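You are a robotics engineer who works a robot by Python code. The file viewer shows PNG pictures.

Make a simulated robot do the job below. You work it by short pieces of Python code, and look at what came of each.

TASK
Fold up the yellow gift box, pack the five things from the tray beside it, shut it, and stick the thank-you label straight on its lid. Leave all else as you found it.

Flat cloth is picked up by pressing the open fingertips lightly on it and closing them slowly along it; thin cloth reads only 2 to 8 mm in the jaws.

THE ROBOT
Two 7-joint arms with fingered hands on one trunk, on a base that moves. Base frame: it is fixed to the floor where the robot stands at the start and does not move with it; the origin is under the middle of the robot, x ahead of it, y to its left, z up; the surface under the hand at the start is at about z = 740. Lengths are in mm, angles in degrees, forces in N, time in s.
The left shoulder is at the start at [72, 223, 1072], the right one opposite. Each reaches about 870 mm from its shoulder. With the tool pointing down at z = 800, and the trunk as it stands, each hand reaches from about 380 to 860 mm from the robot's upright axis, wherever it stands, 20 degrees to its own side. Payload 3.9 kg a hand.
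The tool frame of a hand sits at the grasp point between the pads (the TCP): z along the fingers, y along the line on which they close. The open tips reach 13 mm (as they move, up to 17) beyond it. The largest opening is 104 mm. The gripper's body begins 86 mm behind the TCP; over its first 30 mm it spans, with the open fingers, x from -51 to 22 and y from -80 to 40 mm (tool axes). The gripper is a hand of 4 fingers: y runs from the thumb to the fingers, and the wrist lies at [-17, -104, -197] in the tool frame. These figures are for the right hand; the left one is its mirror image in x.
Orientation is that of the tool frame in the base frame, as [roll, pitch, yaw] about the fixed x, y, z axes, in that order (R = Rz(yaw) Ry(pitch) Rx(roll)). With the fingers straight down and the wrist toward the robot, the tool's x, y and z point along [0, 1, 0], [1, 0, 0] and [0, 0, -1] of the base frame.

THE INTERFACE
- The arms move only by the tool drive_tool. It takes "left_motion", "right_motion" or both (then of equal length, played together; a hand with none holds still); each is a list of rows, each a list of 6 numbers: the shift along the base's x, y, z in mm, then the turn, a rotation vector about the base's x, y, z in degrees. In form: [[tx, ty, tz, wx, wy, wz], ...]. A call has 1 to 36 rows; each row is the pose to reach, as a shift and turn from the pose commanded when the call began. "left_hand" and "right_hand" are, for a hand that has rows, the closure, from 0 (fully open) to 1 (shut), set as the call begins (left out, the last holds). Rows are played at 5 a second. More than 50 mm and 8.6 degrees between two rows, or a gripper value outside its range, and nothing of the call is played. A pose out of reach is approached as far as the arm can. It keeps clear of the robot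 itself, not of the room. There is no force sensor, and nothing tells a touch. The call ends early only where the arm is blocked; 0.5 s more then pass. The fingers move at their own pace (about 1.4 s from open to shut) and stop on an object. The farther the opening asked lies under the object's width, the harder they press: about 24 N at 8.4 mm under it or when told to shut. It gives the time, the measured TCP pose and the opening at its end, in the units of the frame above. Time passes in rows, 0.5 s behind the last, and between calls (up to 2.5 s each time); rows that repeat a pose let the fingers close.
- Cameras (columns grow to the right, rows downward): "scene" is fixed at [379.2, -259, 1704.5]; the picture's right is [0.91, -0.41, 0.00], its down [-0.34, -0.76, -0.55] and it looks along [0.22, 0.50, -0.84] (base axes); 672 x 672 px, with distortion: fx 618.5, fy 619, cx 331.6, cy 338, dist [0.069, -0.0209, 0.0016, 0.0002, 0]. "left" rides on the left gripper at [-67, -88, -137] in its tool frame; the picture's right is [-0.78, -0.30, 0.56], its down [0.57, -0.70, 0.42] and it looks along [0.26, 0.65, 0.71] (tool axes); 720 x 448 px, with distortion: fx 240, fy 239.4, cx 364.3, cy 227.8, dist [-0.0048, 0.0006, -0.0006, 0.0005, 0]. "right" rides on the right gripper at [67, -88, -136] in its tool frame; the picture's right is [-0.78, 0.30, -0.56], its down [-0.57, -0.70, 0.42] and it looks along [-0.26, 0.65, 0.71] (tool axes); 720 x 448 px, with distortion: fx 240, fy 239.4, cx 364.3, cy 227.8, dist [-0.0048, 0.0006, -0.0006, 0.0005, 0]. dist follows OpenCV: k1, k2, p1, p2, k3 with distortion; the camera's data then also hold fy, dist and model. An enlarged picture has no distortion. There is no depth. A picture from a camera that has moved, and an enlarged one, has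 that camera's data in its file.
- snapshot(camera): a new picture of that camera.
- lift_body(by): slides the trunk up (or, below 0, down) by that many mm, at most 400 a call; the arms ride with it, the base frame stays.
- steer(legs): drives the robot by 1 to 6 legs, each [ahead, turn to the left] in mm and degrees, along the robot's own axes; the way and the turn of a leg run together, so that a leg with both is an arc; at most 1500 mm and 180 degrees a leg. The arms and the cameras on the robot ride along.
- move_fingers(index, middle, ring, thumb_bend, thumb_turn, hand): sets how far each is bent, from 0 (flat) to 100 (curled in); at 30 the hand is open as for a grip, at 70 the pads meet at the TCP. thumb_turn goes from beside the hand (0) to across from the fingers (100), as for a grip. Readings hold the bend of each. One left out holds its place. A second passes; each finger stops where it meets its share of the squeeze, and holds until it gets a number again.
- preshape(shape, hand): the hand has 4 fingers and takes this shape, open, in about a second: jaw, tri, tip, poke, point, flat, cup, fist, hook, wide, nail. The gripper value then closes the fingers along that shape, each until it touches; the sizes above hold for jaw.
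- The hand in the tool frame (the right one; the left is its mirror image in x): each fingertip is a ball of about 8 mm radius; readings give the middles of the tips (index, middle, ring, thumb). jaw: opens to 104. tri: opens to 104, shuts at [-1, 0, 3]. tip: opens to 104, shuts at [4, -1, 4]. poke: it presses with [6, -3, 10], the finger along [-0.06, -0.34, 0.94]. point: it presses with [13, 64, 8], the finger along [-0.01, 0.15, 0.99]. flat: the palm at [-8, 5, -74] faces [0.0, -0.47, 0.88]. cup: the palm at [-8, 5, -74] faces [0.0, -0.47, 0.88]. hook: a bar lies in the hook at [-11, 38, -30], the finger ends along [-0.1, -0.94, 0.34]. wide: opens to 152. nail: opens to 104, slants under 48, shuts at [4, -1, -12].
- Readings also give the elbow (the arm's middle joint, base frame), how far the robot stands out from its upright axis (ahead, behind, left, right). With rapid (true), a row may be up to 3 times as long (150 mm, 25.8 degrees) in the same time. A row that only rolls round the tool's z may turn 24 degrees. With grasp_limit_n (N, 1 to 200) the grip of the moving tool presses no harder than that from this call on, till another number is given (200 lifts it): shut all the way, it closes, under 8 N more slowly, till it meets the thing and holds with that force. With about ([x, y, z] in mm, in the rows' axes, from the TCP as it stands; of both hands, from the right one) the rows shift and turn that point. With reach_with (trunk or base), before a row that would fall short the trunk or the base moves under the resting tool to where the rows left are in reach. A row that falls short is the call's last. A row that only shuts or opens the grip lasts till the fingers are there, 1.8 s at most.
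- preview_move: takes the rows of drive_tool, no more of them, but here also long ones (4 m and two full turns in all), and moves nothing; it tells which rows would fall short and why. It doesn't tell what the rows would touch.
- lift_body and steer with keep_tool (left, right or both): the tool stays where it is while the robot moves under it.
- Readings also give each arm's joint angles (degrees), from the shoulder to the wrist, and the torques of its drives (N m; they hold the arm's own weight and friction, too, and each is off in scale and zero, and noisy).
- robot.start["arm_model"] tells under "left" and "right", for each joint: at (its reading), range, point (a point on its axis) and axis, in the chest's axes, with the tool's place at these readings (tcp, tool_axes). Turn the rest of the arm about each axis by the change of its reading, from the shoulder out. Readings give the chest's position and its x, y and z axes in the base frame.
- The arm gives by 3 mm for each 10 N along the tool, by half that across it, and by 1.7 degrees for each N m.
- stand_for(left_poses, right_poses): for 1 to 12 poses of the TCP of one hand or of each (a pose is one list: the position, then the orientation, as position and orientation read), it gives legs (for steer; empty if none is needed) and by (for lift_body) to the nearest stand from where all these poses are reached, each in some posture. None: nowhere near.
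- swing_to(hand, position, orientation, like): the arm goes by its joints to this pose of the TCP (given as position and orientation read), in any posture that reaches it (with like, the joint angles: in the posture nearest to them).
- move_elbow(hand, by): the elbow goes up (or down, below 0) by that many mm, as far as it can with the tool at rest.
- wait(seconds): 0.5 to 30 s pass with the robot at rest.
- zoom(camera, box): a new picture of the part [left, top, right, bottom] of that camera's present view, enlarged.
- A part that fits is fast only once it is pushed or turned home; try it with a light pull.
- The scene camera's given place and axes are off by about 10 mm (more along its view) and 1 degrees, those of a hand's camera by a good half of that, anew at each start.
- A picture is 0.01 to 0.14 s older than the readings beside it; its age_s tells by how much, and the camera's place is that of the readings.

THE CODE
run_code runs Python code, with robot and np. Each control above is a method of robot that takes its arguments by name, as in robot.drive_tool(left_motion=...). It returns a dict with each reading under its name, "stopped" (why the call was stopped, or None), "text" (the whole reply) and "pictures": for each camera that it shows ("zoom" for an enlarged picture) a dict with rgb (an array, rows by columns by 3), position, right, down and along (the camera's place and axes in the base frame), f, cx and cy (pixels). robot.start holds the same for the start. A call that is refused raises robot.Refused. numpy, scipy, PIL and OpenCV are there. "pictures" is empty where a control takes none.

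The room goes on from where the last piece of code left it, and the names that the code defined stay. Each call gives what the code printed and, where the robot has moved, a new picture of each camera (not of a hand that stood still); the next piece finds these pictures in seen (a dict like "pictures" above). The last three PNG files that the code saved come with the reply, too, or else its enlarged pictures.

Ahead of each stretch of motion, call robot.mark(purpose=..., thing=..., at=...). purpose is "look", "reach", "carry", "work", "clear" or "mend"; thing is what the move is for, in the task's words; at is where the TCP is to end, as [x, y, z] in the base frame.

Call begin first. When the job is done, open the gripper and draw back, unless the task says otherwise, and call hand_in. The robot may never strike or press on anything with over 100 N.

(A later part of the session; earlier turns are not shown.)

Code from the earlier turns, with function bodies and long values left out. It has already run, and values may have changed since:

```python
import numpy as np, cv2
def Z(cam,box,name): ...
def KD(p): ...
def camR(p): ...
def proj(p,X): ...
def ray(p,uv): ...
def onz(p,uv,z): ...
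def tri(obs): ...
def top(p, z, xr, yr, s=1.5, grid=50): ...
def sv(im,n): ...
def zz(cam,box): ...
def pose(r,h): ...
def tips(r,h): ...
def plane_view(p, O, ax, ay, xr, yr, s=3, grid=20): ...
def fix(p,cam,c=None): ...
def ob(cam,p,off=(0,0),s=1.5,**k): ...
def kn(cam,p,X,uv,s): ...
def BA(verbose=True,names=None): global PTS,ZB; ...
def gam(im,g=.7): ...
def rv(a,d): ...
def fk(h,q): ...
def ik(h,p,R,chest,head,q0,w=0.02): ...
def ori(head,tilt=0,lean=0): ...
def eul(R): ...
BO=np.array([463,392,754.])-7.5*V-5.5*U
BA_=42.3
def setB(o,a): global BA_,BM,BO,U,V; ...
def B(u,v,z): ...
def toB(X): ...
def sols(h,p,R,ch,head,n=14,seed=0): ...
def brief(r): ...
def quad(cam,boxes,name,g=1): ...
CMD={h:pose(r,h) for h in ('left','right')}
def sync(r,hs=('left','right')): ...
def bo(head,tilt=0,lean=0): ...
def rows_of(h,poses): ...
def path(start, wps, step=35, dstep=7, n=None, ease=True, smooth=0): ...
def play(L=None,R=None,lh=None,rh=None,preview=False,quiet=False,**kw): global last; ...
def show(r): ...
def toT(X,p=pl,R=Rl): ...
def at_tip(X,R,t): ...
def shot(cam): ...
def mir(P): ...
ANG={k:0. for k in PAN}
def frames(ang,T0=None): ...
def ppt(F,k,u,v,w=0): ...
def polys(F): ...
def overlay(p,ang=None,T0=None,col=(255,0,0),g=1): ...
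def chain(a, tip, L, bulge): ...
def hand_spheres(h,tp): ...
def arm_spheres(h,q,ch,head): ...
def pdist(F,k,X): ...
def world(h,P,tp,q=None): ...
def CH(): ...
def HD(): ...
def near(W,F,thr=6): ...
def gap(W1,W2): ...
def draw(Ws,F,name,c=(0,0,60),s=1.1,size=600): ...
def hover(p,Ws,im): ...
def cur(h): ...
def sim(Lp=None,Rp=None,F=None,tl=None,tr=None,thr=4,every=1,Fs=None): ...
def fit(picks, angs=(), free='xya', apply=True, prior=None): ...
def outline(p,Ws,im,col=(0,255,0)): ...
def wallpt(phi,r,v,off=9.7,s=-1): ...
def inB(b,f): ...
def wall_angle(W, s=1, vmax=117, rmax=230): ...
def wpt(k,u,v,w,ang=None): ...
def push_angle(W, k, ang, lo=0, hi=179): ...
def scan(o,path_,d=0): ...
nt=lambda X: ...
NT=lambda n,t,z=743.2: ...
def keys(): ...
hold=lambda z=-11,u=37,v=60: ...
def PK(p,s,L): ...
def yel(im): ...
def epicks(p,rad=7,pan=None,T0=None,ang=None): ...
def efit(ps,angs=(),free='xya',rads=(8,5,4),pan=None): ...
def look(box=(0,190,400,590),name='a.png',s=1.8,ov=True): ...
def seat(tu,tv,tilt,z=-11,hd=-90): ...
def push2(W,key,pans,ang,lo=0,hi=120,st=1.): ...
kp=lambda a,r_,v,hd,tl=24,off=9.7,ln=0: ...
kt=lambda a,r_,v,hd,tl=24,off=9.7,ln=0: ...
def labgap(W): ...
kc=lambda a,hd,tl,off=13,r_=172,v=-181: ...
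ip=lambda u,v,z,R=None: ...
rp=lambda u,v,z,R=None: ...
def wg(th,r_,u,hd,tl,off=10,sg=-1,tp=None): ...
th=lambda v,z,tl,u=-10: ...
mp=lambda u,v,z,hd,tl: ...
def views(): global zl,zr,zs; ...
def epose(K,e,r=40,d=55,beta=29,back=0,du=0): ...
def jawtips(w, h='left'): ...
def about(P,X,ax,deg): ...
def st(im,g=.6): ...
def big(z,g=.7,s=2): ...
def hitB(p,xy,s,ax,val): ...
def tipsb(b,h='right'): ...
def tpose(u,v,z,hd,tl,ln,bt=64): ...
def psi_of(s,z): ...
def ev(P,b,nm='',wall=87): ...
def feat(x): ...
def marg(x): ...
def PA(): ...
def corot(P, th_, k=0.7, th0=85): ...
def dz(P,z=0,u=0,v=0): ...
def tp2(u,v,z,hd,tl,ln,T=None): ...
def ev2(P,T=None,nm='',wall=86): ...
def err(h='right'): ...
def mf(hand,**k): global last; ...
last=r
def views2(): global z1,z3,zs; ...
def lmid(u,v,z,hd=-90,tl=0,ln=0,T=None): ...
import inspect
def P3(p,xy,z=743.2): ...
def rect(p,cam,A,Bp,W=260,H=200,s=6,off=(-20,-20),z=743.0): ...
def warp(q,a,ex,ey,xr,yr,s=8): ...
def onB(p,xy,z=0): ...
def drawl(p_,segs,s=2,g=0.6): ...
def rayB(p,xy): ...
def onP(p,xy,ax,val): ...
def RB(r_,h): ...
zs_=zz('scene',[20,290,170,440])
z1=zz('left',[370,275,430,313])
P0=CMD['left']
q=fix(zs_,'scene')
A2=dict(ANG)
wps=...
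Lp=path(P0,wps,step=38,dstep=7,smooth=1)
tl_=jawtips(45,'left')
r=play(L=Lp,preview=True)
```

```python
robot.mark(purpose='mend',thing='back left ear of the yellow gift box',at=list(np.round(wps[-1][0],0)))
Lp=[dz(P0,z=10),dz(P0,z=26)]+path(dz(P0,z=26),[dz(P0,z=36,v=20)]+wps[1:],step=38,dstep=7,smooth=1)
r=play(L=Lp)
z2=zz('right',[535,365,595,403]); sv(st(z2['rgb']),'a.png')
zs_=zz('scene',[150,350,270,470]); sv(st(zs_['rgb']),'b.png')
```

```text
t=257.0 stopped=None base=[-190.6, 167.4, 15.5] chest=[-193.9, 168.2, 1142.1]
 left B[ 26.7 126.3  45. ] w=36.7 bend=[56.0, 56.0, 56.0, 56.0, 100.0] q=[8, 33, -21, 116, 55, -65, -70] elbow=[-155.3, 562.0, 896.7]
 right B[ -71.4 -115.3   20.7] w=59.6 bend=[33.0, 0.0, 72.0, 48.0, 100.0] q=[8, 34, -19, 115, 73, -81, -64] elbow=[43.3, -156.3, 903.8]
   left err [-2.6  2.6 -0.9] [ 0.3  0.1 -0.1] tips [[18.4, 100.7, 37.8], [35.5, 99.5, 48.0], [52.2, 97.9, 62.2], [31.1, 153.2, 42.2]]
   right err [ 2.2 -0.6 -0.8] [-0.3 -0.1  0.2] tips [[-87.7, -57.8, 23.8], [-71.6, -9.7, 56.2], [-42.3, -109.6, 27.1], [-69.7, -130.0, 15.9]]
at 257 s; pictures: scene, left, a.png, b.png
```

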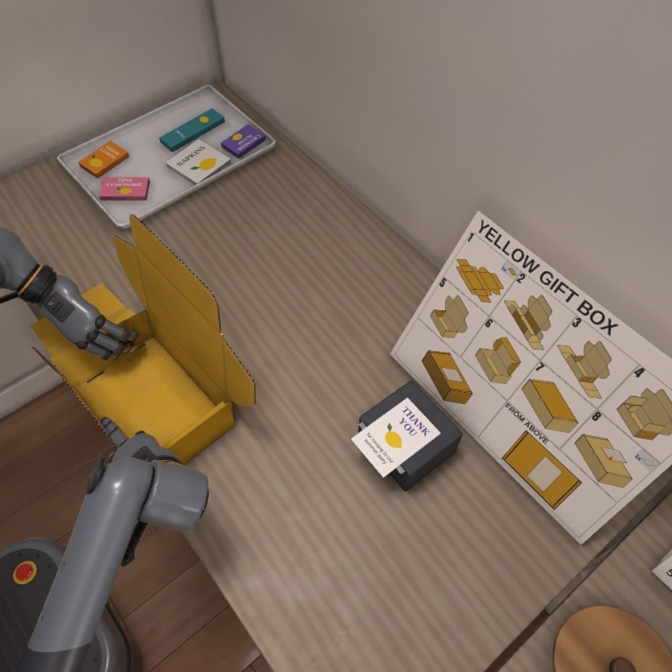

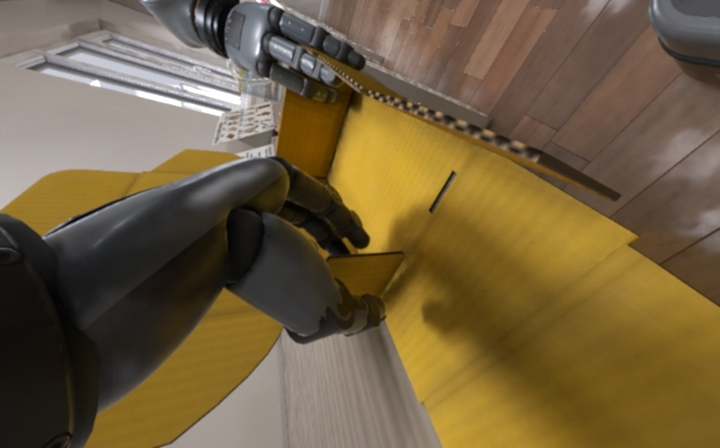

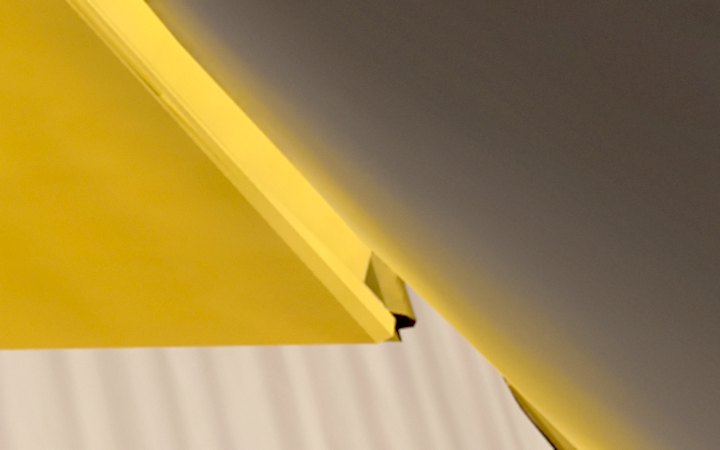

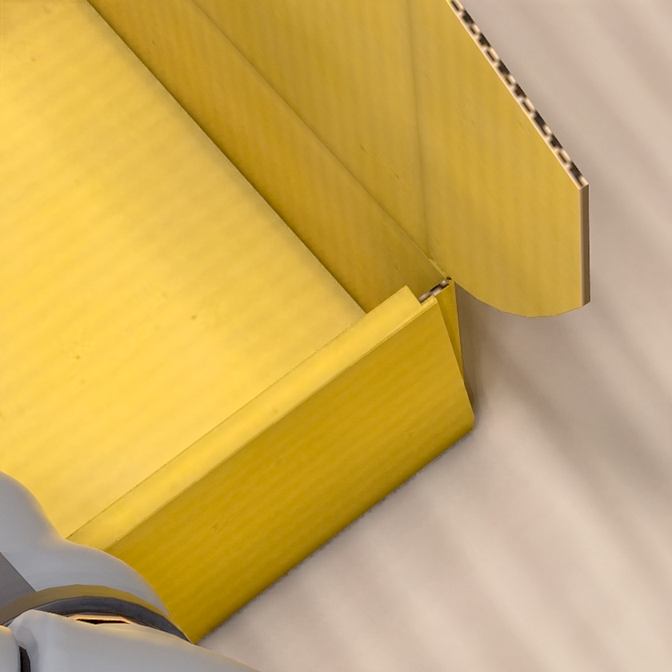

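```python
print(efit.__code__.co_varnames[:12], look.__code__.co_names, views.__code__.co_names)
ANG.update(K=83.5,eLB=84,F=88.5,pR=64,iR=116,sR=89.5)
zsA=fix(zz('scene',[0,190,300,490]),'scene')
zlA=fix(zz('left',[250,40,650,290]),'left')
print(np.round(nt(BO),1) if True else '', BA_)
efit([zsA,zlA],angs=('K','F'))
print(np.round(nt(BO),1), BA_, ANG['K'],ANG['F'])
look()
```

```text
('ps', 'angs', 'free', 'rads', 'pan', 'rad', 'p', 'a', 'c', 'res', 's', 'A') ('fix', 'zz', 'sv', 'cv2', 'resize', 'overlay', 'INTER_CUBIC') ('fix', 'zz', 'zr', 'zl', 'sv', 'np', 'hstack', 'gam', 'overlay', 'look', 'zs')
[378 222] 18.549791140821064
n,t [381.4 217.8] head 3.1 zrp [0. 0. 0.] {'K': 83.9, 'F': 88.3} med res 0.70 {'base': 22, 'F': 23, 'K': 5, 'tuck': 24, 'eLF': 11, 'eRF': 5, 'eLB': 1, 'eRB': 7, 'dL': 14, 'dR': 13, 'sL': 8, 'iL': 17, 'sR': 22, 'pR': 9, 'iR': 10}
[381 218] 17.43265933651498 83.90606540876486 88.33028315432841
at 257 s; pictures: a.png
```

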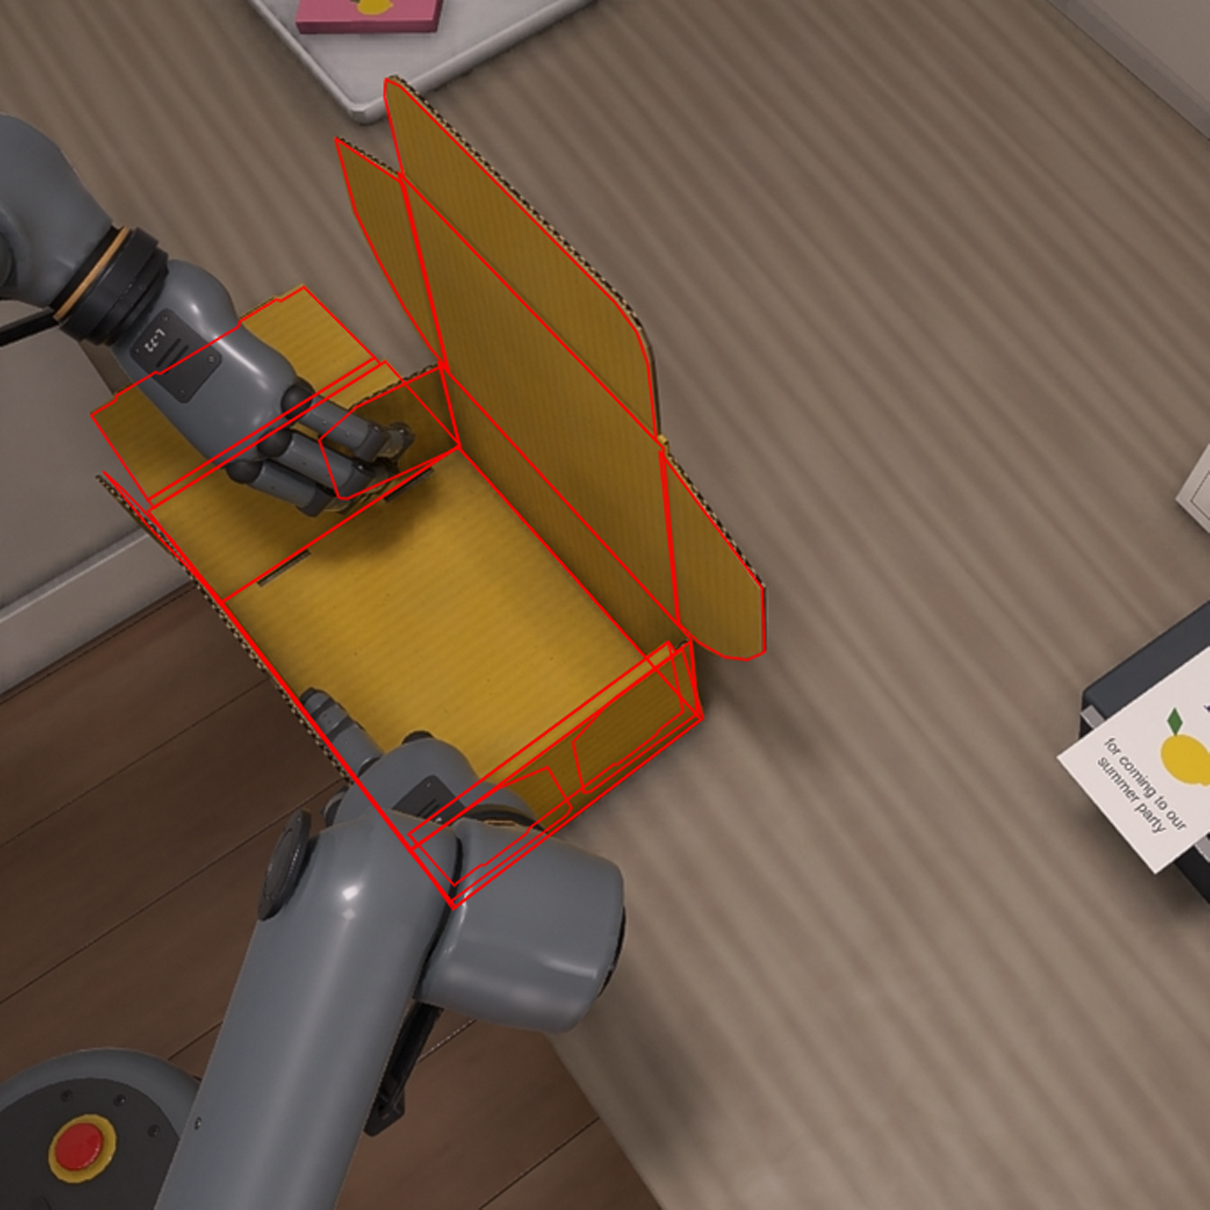

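```python
eL=np.array(last['left_position'])-CMD['left'][0]
print(np.round(eL,1), np.round(toB(np.array(last['left_position'])),1), np.round(toB(epose(83.9,85,beta=38)[0]),1))
Pg=epose(83.9,85,beta=38); Pg=(Pg[0]-eL*np.array([1,1,0.5]),Pg[1])
Vax=B(0,1,0)-B(0,0,0)
Pt=about(Pg,B(79,0,-0.8),Vax,-6.4)
print(np.round(toB(Pg[0]),1),np.round(toB(Pt[0]),1))
robot.mark(purpose='work',thing='back wall of the yellow gift box',at=list(np.round(Pt[0],0)))
r=play(L=[Pg,Pg,Pg,Pg]+[about(Pg,B(79,0,-0.8),Vax,-a) for a in (1.5,4,6.4)],lh=1.0)
zsA=fix(zz('scene',[0,190,300,490]),'scene')
ANG['K']=89
efit([zsA],angs=('K','F'))
z2=zz('right',[535,365,595,403]); sv(st(z2['rgb']),'b.png')
z3=zz('left',[290,80,380,190]); sv(st(z3['rgb'],0.5),'c.png')
look()
```

```text
[-3.2  1.6 -0.9] [ 20.9 130.8  45. ] [ 28.9 122.8  45.6]
[ 31.5 120.3  46. ] [ 26.5 120.3  40.5]
t=258.9 stopped=None base=[-190.6, 167.4, 15.5] chest=[-193.9, 168.1, 1142.0]
 left B[ 25.  121.7  41.2] w=0.0 bend=[71.0, 70.0, 71.0, 69.0, 100.0] q=[5, 32, -23, 118, 49, -58, -73] elbow=[-170.1, 554.7, 892.5]
 right B[ -72.6 -112.8   20.5] w=59.6 bend=[33.0, 0.0, 72.0, 49.0, 100.0] q=[8, 34, -19, 115, 73, -81, -64] elbow=[43.3, -156.3, 903.8]
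   left err [-1.5  1.4  0.7] [ 0.  -0.1 -0.1] tips [[21.9, 115.7, 33.7], [34.8, 115.3, 44.9], [48.6, 114.9, 59.6], [28.2, 131.7, 39.1]]
   right err [ 2.1 -0.6 -1. ] [-0.2 -0.1  0.2] tips [[-90.0, -55.7, 23.7], [-75.3, -7.0, 57.2], [-43.6, -106.6, 26.9], [-70.6, -127.4, 15.7]]
n,t [381.5 218. ] head 3.8 zrp [0. 0. 0.] {'K': 85.2, 'F': 87.7} med res 0.51 {'base': 11, 'F': 10, 'K': 5, 'eLF': 3, 'eRF': 1, 'eLB': 1, 'eRB': 10, 'dL': 9, 'dR': 10, 'sL': 4, 'pL': 1, 'iL': 17, 'sR': 12, 'pR': 1}
at 259 s; pictures: scene, left, b.png, c.png, a.png
```

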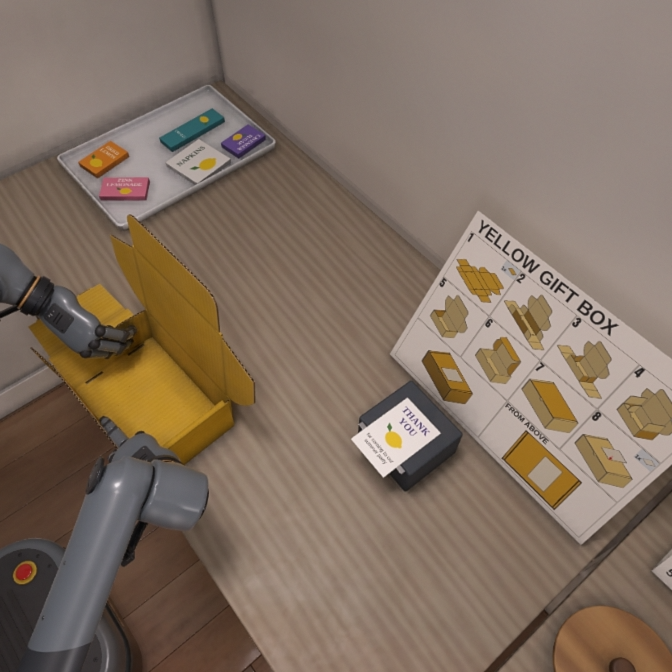

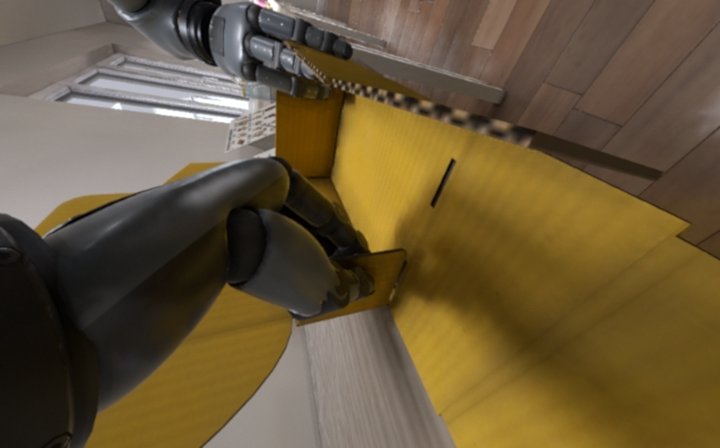

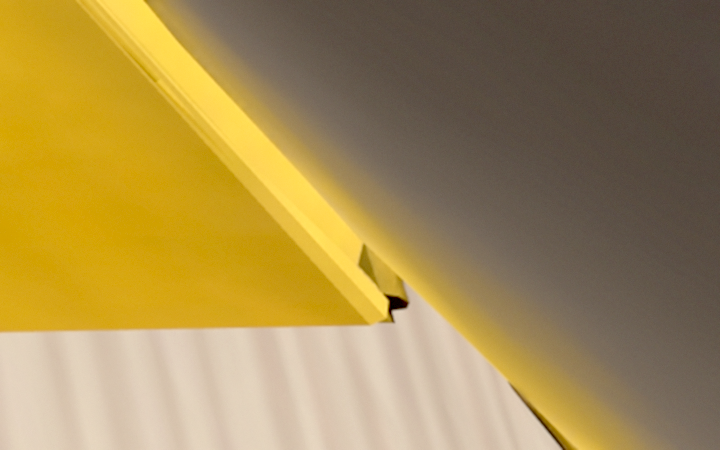

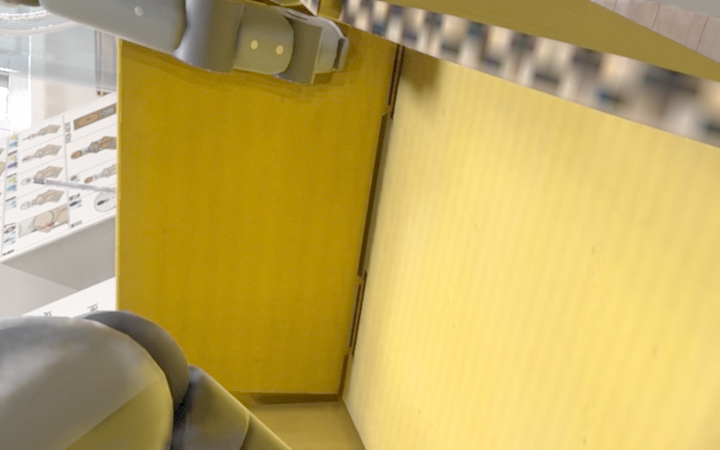

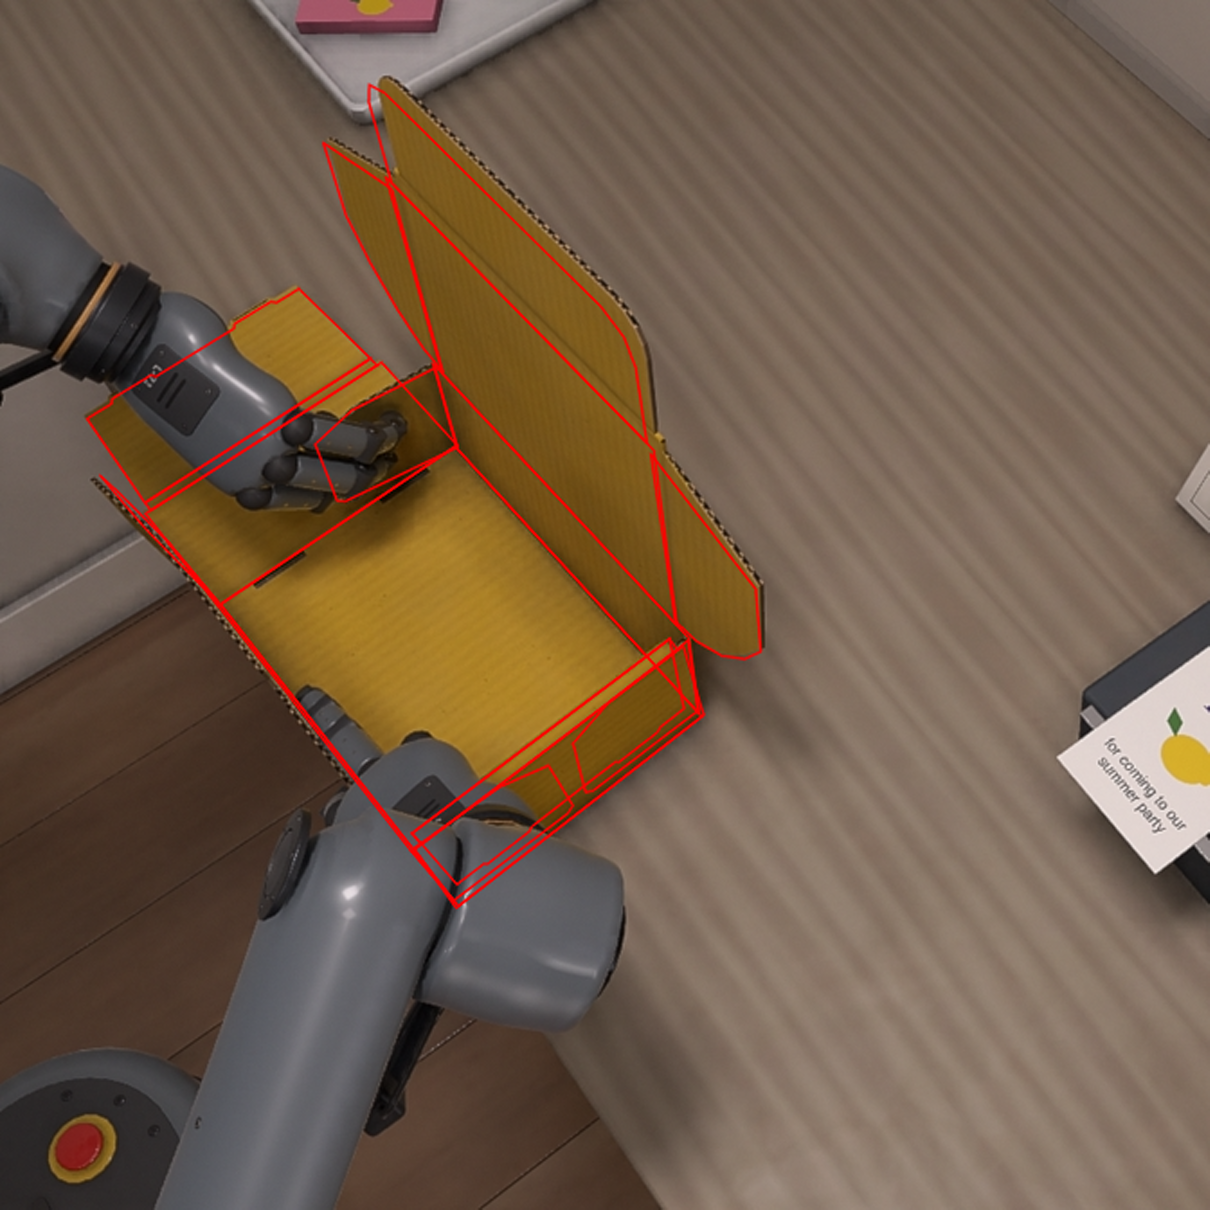

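```python
z3=zz('left',[308,130,368,168]); sv(st(z3['rgb'],0.5),'b.png')
Pc=CMD['left']
r=play(L=[about(Pc,B(79,0,-0.8),Vax,-a) for a in (2,4.2,5.4)])
zsA=fix(zz('scene',[0,190,300,490]),'scene')
ANG['K']=88.5
efit([zsA],angs=('K','F'),rads=(14,8,5,4))
z3=zz('left',[290,60,400,180]); sv(st(z3['rgb'],0.5),'c.png')
look()
```

```text
t=260.1 stopped=None base=[-190.6, 167.4, 15.5] chest=[-194.3, 167.9, 1142.5]
 left B[ 22.  122.   36.4] w=0.0 bend=[71.0, 71.0, 71.0, 70.0, 100.0] q=[1, 31, -23, 119, 46, -53, -78] elbow=[-188.0, 543.5, 887.3]
 right B[ -74.1 -112.1   20.6] w=59.6 bend=[33.0, 0.0, 72.0, 51.0, 100.0] q=[8, 34, -19, 115, 73, -81, -64] elbow=[43.3, -156.3, 903.8]
   left err [-2.1  2.2  1.1] [ 0.1 -0.2 -0.3] tips [[18.4, 116.1, 29.6], [31.3, 115.5, 41.0], [43.5, 114.8, 57.0], [23.6, 130.0, 34.5]]
   right err [ 2.1 -0.5 -0.9] [-0.4 -0.2  0.4] tips [[-91.0, -54.8, 23.6], [-76.0, -2.9, 62.8], [-45.0, -106.0, 27.0], [-72.9, -127.3, 17.0]]
n,t [380.2 218.6] head 3.9 zrp [0. 0. 0.] {'K': 87.8, 'F': 88.1} med res 0.48 {'base': 12, 'F': 8, 'K': 4, 'tuck': 23, 'eLF': 3, 'eRF': 1, 'eLB': 2, 'eRB': 10, 'dL': 12, 'dR': 13, 'sL': 4, 'pL': 1, 'iL': 16, 'sR': 12, 'pR': 1}
at 260 s; pictures: scene, left, b.png, c.png, a.png
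```

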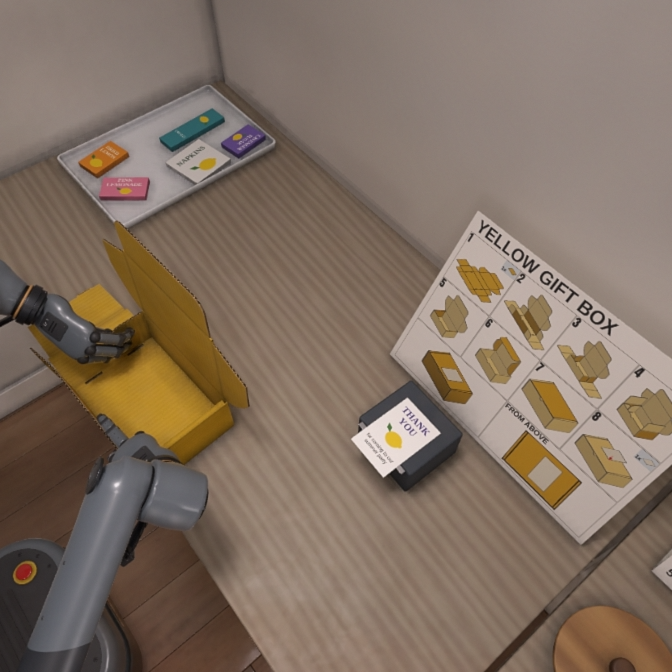

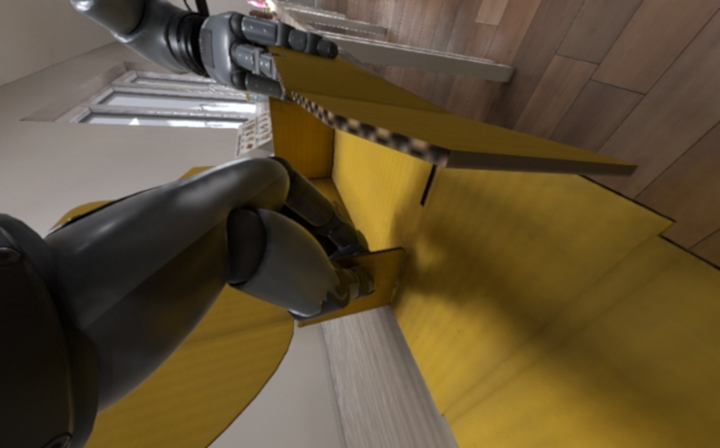

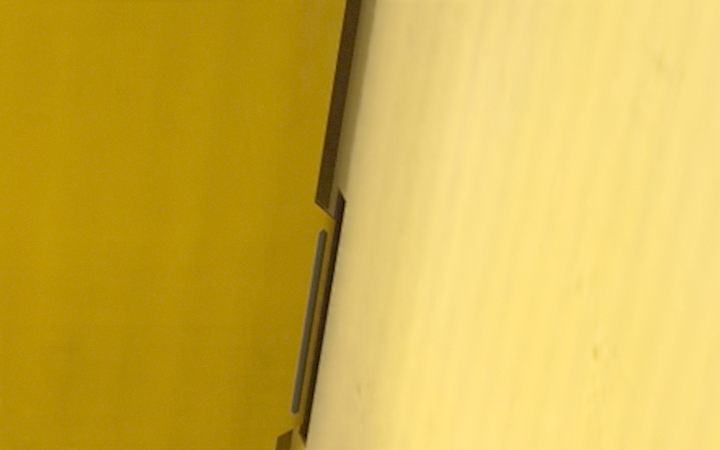

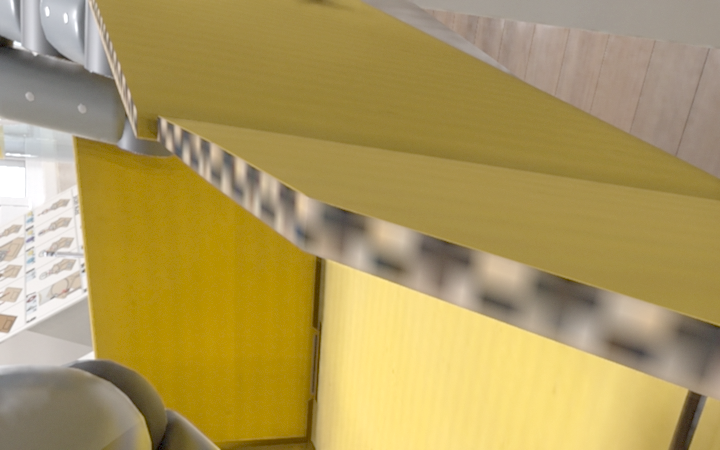

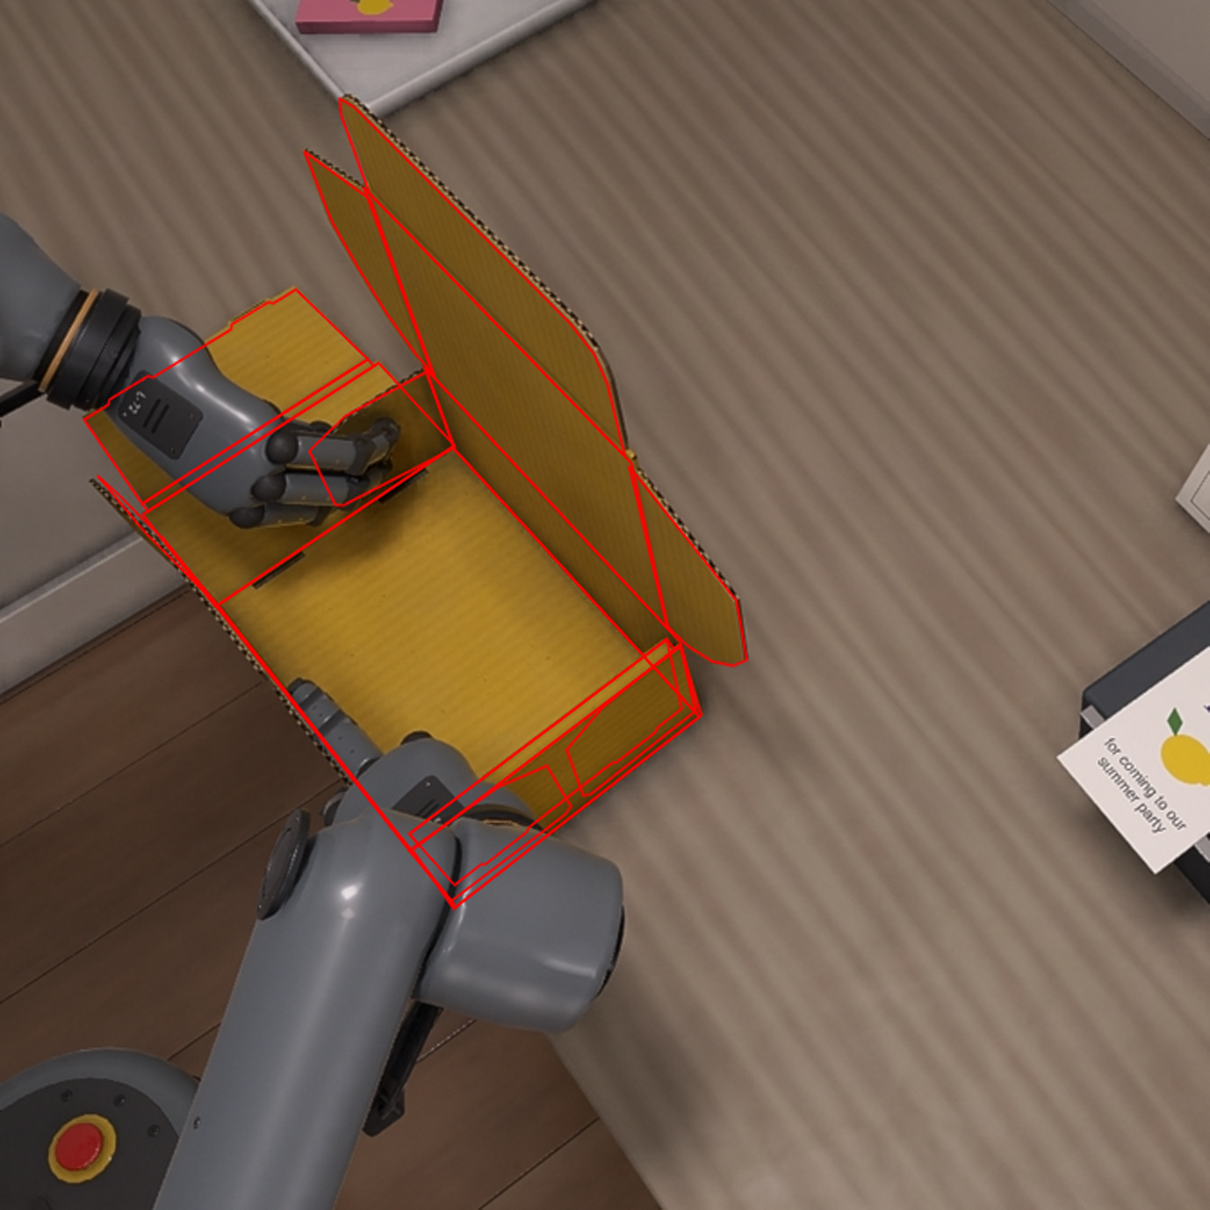

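```python
z3=zz('left',[303,138,363,176]); sv(st(z3['rgb'],0.5),'b.png')
z2=zz('right',[535,365,595,403]); sv(st(z2['rgb']),'a.png')
print(toB(np.array(fix(z3,'left')['position'])))
```

```text
[-104.8  222.5   86.1]
at 260 s; pictures: b.png, a.png
```

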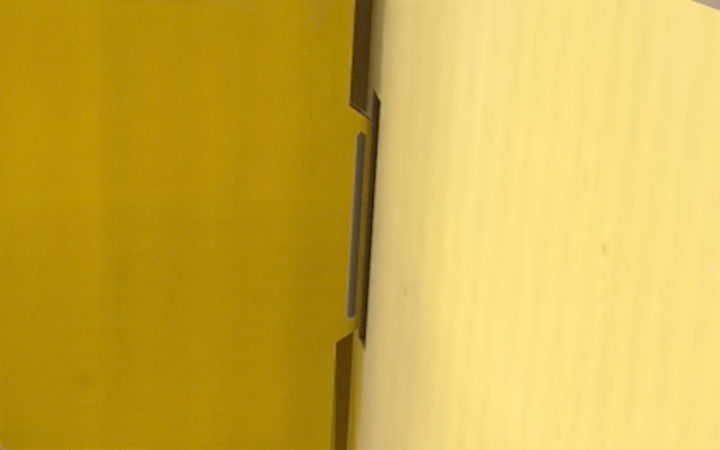

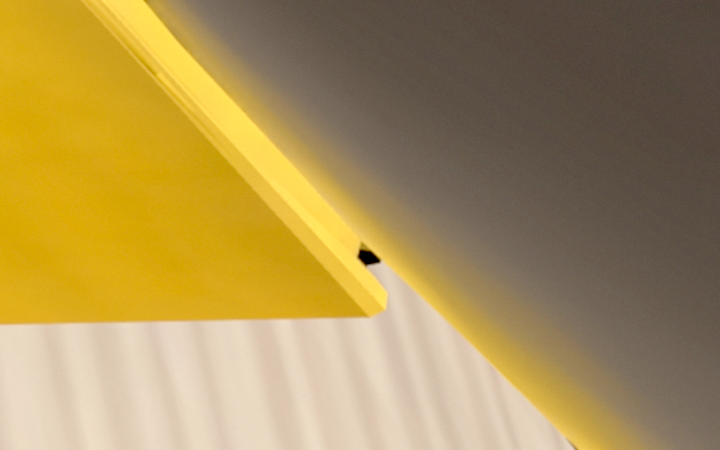

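```python
robot.mark(purpose='work',thing='right inner flap of the yellow gift box',at=list(np.round(last['right_position'],0)))
r=mf('right',ring=79)
Pc=CMD['left']
Rb0=np.array([toB(B(0,0,0)+P0[1][:,i]*100)/100 for i in range(3)]).T; print(np.round(Rb0,2))
Pp=(B(13.5,-87.3,79.0),P0[1])
back=lambda P,d:(P[0]-P[1][:,2]*d,P[1])
wps=[back(Pc,30),epose(88,85,beta=24,back=72),(B(10,20,120),bo(-92,4,0)),dz(Pp,z=34,v=6),dz(Pp,z=20)]
Lp=[Pc,Pc]+path(Pc,wps,step=40,dstep=7.5,smooth=1)+[dz(Pp,z=11),dz(Pp,z=4),Pp]
A2=dict(ANG); A2.update(eLB=85)
sim(Lp=Lp,F=frames(A2),tl=jawtips(36,'left'),thr=6)
print(len(Lp))
```

```text
t=261.1 stopped=None base=[-190.6, 167.4, 15.5] chest=[-194.4, 168.1, 1142.5]
 left B[ 23.4 121.2  36.4] w=0.0 bend=[71.0, 71.0, 71.0, 70.0, 100.0] q=[1, 30, -23, 119, 46, -53, -78] elbow=[-188.0, 543.5, 887.3]
 right B[ -73.2 -111.4   21.8] w=59.7 bend=[33.0, 1.0, 72.0, 50.0, 100.0] q=[9, 34, -19, 115, 73, -81, -64] elbow=[41.5, -155.2, 905.6]
   left err [-2.2  2.1  1.1] [ 0.1 -0.2 -0.3] tips [[19.8, 115.3, 29.6], [32.6, 114.6, 41.0], [44.9, 113.9, 57.0], [25.0, 129.2, 34.5]]
   right err [1.8 0.8 0.3] [-0.3 -0.1  0.6] tips [[-89.9, -55.7, 24.8], [-73.3, -11.7, 50.0], [-44.3, -106.2, 28.3], [-72.0, -126.7, 18.2]]
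[[ 1.   0.   0. ]
 [ 0.  -1.  -0.1]
 [ 0.   0.1 -1. ]]
0 gap (101.9, 'idxP', 'midT')  L {}
1 gap (101.9, 'idxP', 'midT')  L {}
2 gap (100.4, 'idxP', 'midT')  L {}
3 gap (101.9, 'idxP', 'midT')  L {}
4 gap (108.7, 'idxM', 'midT')  L {}
5 gap (114.7, 'idxM', 'midT')  L {}
6 gap (111.3, 'idxM', 'midT')  L {}
7 gap (98.2, 'idxT', 'midT')  L {}
8 gap (85.3, 'idxT', 'midT')  L {}
9 gap (75.4, 'idxT', 'midM')  L {}
10 gap (56.7, 'idxM', 'ringP')  L {}
11 gap (36.6, 'idxM', 'palm')  L {}
12 gap (31.3, 'idxM', 'palm')  L {}
13 gap (30.3, 'idxM', 'palm')  L {'sR/idxT': 4.6, 'sR/midT': 5.1, 'pR/idxT': -1.9, 'pR/midT': -1.5, 'pR/ringT': 3.3, 'iR/idxT': -1.1, 'iR/midT': -0.8, 'iR/ringT': 4.0}
14 gap (29.6, 'idxM', 'palm')  L {'eRB/midT': 2.7, 'eRB/ringT': 5.6, 'sR/idxT': -0.7, 'sR/midT': -0.3, 'sR/ringT': 2.8, 'pR/idxM': 3.5, 'pR/idxT': -6.2, 'pR/midM': 5.5, 'pR/midT': -6.3, 'pR/ringT': -5.0, 'iR/idxM': 4.6, 'iR/idxT': -8.2, 'iR/midT': -8.6, 'iR/ringT': -4.9}
15 gap (28.9, 'idxP', 'palm')  L {'eRB/idxT': 4.4, 'eRB/midT': -1.6, 'eRB/ringT': 0.1, 'sR/idxM': 1.5, 'sR/idxT': -2.3, 'sR/midM': 0.5, 'sR/midT': -4.1, 'sR/ringM': 5.0, 'sR/ringT': -0.8, 'pR/idxM': -3.4, 'pR/idxT': -8.1, 'pR/midM': -0.7, 'pR/midT': -6.5, 'pR/ringM': 1.9, 'pR/ringT': -8.4, 'iR/idxM': -2.0, 'iR/idxT': -8.2, 'iR/midM': 1.9, 'iR/midT': -8.5, 'iR/ringM': 3.4, 'iR/ringT': -7.7}
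16 gap (28.6, 'idxP', 'palm')  L {'eRB/idxT': 1.5, 'eRB/midM': 3.9, 'eRB/midT': -3.8, 'eRB/ringT': -1.7, 'sR/idxM': -1.9, 'sR/idxT': -3.5, 'sR/midM': -3.5, 'sR/midT': -7.2, 'sR/ringM': 1.0, 'sR/ringT': -2.3, 'pR/idxM': -7.0, 'pR/idxT': -7.4, 'pR/midM': -4.3, 'pR/midT': -9.3, 'pR/ringM': -1.7, 'pR/ringT': -6.8, 'iR/idxM': -5.3, 'iR/idxT': -8.1, 'iR/midM': -0.0, 'iR/midT': -8.5, 'iR/ringM': 0.0, 'iR/ringT': -7.7}
q {'left': array([ 35.9,  10.5, -33.9,  92. ,  54.9, -75.9, -35.8]), 'right': array([  8.3,  34. , -19.1, 114.8,  72.9, -80.9, -63.7])}
17
at 261 s; pictures: scene
```

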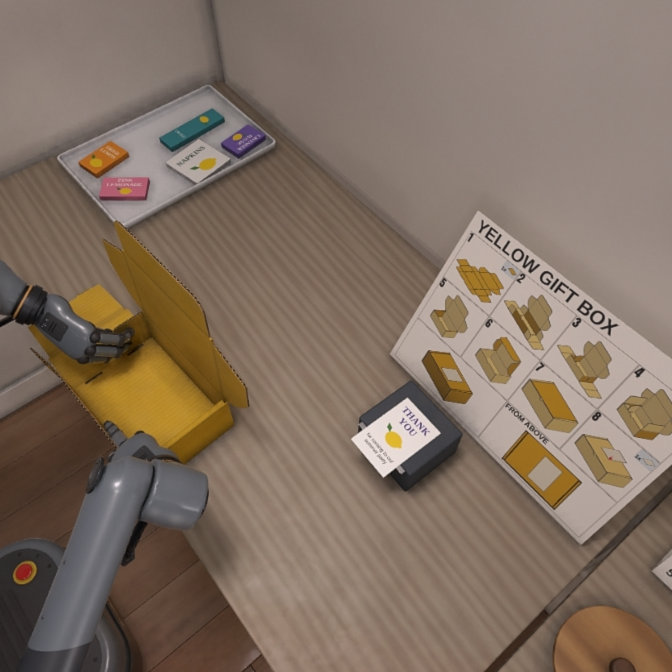

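```python
z3=zz('left',[303,138,363,176]); sv(st(z3['rgb'],0.5),'c.png')
robot.mark(purpose='work',thing='right side wall of the yellow gift box',at=list(np.round(Pp[0],0)))
Lp=[Pc,Pc]+path(Pc,wps,step=40,dstep=7.5,smooth=1)+[dz(Pp,z=12),dz(Pp,z=6),dz(Pp,z=1)]
r=play(L=Lp,lh=0.76)
z1=zz('left',[365,268,435,312]); sv(st(z1['rgb']),'a.png')
z2=zz('scene',[170,370,260,460]); sv(st(z2['rgb']),'b.png')
```

```text
t=266.2 stopped=None base=[-190.6, 167.4, 15.5] chest=[-195.9, 168.6, 1142.2]
 left B[ 11.6 -85.   87.4] w=33.5 bend=[59.0, 57.0, 56.0, 58.0, 100.0] q=[37, 14, -36, 94, 58, -73, -34] elbow=[5.2, 486.0, 930.7]
 right B[ -74.3 -112.4   21.3] w=60.2 bend=[33.0, 0.0, 72.0, 52.0, 100.0] q=[8, 34, -19, 114, 73, -81, -64] elbow=[41.4, -154.7, 904.1]
   left err [-1.9  2.3  7.4] [-1.  -0.3  0.1] tips [[3.8, -108.3, 85.4], [23.0, -109.0, 88.3], [44.4, -109.4, 91.6], [10.7, -58.4, 82.2]]
   right err [ 0.8 -0.3 -0.2] [-0.2 -0.1  0.1] tips [[-90.7, -56.3, 24.5], [-74.0, -9.1, 54.3], [-45.3, -108.3, 27.9], [-72.6, -128.1, 17.7]]
at 266 s; pictures: scene, left, c.png, a.png, b.png
```

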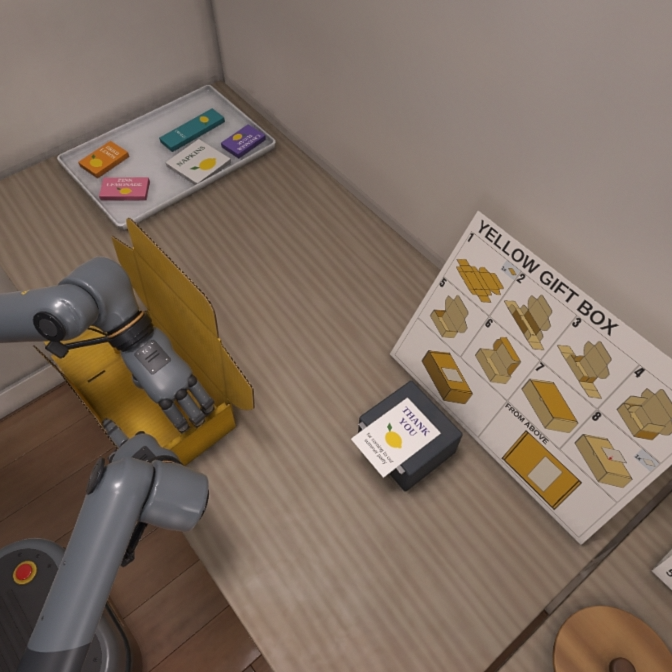

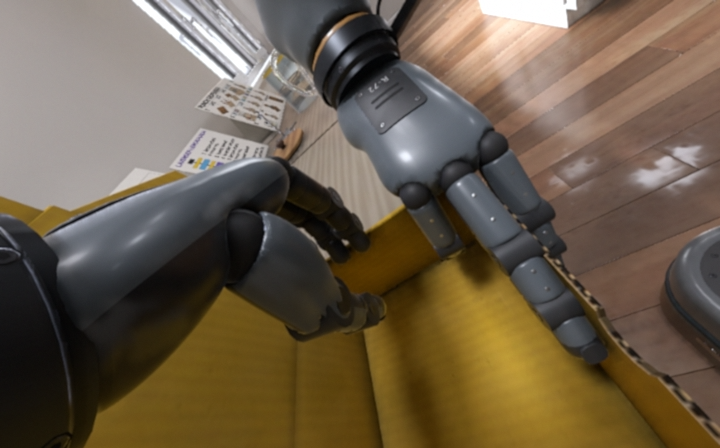

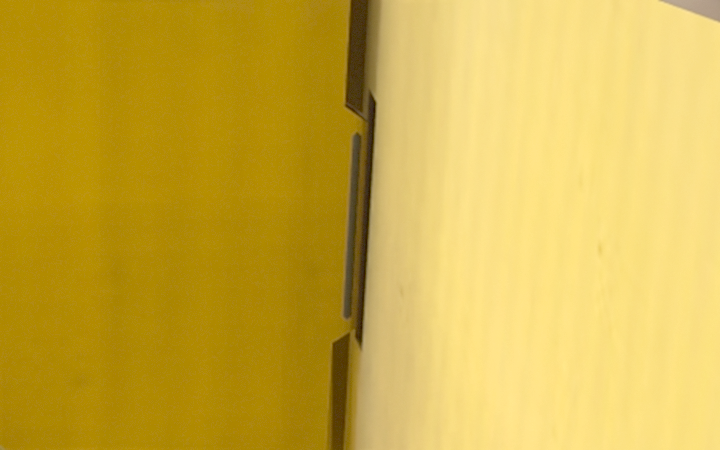

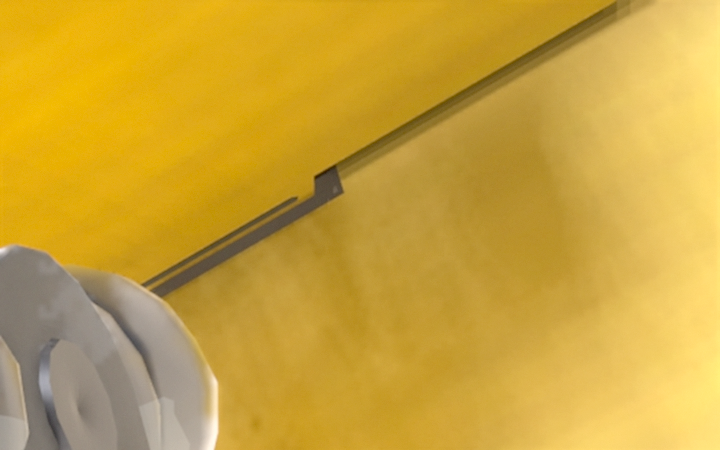

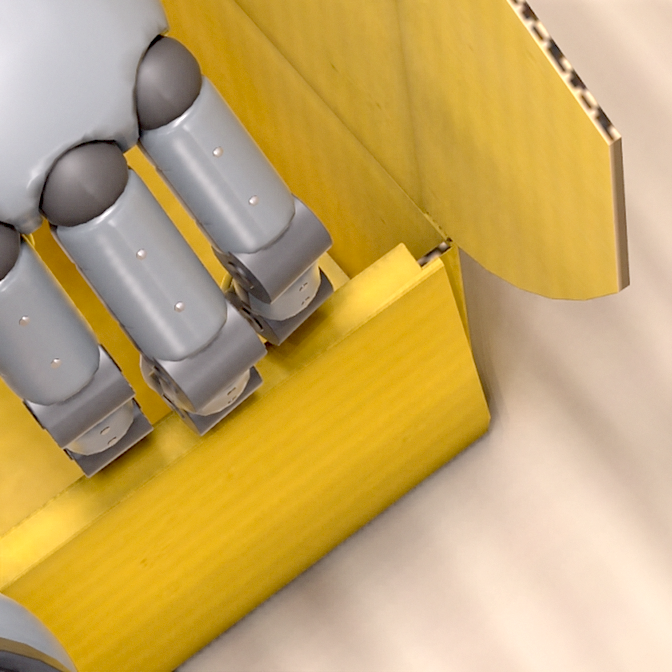

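```python
zsA=fix(zz('scene',[0,190,300,490]),'scene')
ANG['K']=85.5
efit([zsA],angs=('K',),rads=(8,5,4))
q=fix(z1,'left')
for nm,xy in [('slot corner',(344,192)),('slot end at flap',(336,165)),('root',(314,177)),('tip',(314,195))]:
    print(nm,np.round(onB(q,xy),2).tolist())
q=fix(z2,'scene')
for nm,xy,z_ in [('wall top corner',(441,262),81),('apex',(402,243),84),('wall bottom',(489,424),0)]:
    print(nm,np.round(onB(q,xy,z_),1))
print([np.round(toB(x),1) for x in tips(last,'left')],[np.round(toB(x),1) for x in tips(last,'right')])
z3=zz('left',[315,225,385,275]); sv(st(z3['rgb']),'a.png')
z4=zz('right',[520,350,600,410]); sv(st(z4['rgb']),'b.png')
```

```text
n,t [382.5 214.6] head 2.8 zrp [0. 0. 0.] {'K': 85.6} med res 0.94 {'base': 11, 'F': 11, 'K': 10, 'tuck': 23, 'eLF': 3, 'eRF': 1, 'eRB': 11, 'dL': 12, 'dR': 13, 'sL': 5, 'pL': 2, 'iL': 1, 'sR': 14, 'pR': 4, 'iR': 4}
slot corner [25.7, -110.73, 0.0]
slot end at flap [25.63, -113.93, 0.0]
root [28.41, -114.01, 0.0]
tip [29.02, -112.17, 0.0]
wall top corner [  80.5 -120.4   81. ]
apex [  76.5 -113.    84. ]
wall bottom [  80.8 -119.1    0. ]
[array([   3.7, -104.1,   85.4]), array([  23. , -104.5,   88.3]), array([  44.3, -104.5,   91.6]), array([  9.7, -54.1,  82.2])] [array([-91.7, -53.8,  24.5]), array([-75.8,  -6.4,  54.3]), array([ -45.3, -105. ,   27.9]), array([ -72.3, -125.3,   17.7])]
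at 266 s; pictures: a.png, b.png
```

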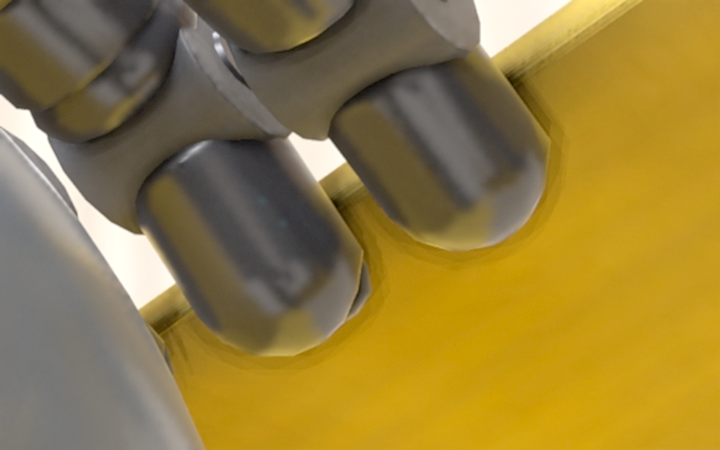

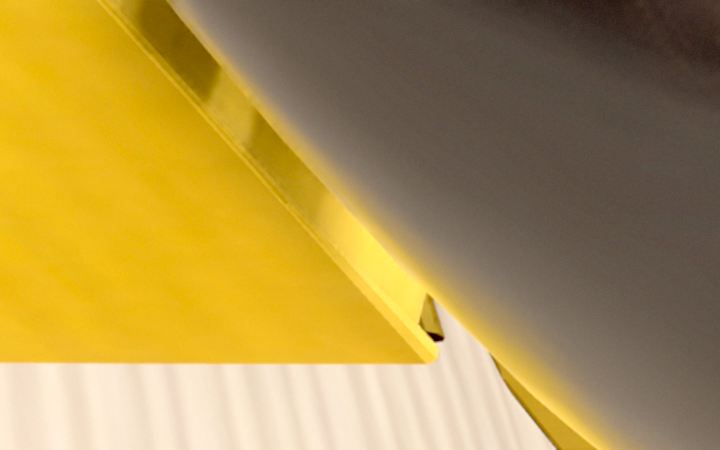

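```python
Pc=CMD['left']; print(np.round(toB(Pc[0]),1))
Pp=(B(13.5,-88.0,78.5),Pc[1])
robot.mark(purpose='mend',thing='right side wall of the yellow gift box',at=list(np.round(Pp[0],0)))
Lp=[dz(Pc,z=10),dz(Pc,z=20),dz(Pp,z=21),dz(Pp,z=15),dz(Pp,z=7),Pp]
r=play(L=Lp)
z1=zz('left',[365,268,435,312]); sv(st(z1['rgb']),'a.png')
z2=zz('scene',[170,370,260,460]); sv(st(z2['rgb']),'b.png')
z4=zz('right',[520,350,600,410]); sv(st(z4['rgb']),'c.png')
```

```text
[ 13.1 -82.9  80. ]
t=267.9 stopped=None base=[-190.6, 167.4, 15.5] chest=[-196.2, 168.1, 1142.3]
 left B[ 12.6 -88.5  87.9] w=35.7 bend=[55.0, 59.0, 56.0, 58.0, 100.0] q=[38, 14, -36, 93, 58, -73, -34] elbow=[8.9, 484.9, 931.5]
 right B[ -74.6 -109.4   21. ] w=60.1 bend=[33.0, 0.0, 72.0, 54.0, 100.0] q=[8, 34, -19, 115, 73, -81, -64] elbow=[41.4, -154.7, 904.1]
   left err [-0.9 -0.5  9.4] [-1.4 -0.5  0. ] tips [[5.6, -115.9, 86.5], [24.2, -112.3, 89.6], [45.7, -112.3, 92.4], [11.3, -61.9, 82.5]]
   right err [ 0.4  0.1 -0.5] [-0.5 -0.1  0.1] tips [[-92.1, -53.5, 23.9], [-76.3, -5.9, 53.4], [-45.7, -104.6, 27.6], [-71.6, -126.4, 16.6]]
at 268 s; pictures: scene, left, a.png, b.png, c.png
```

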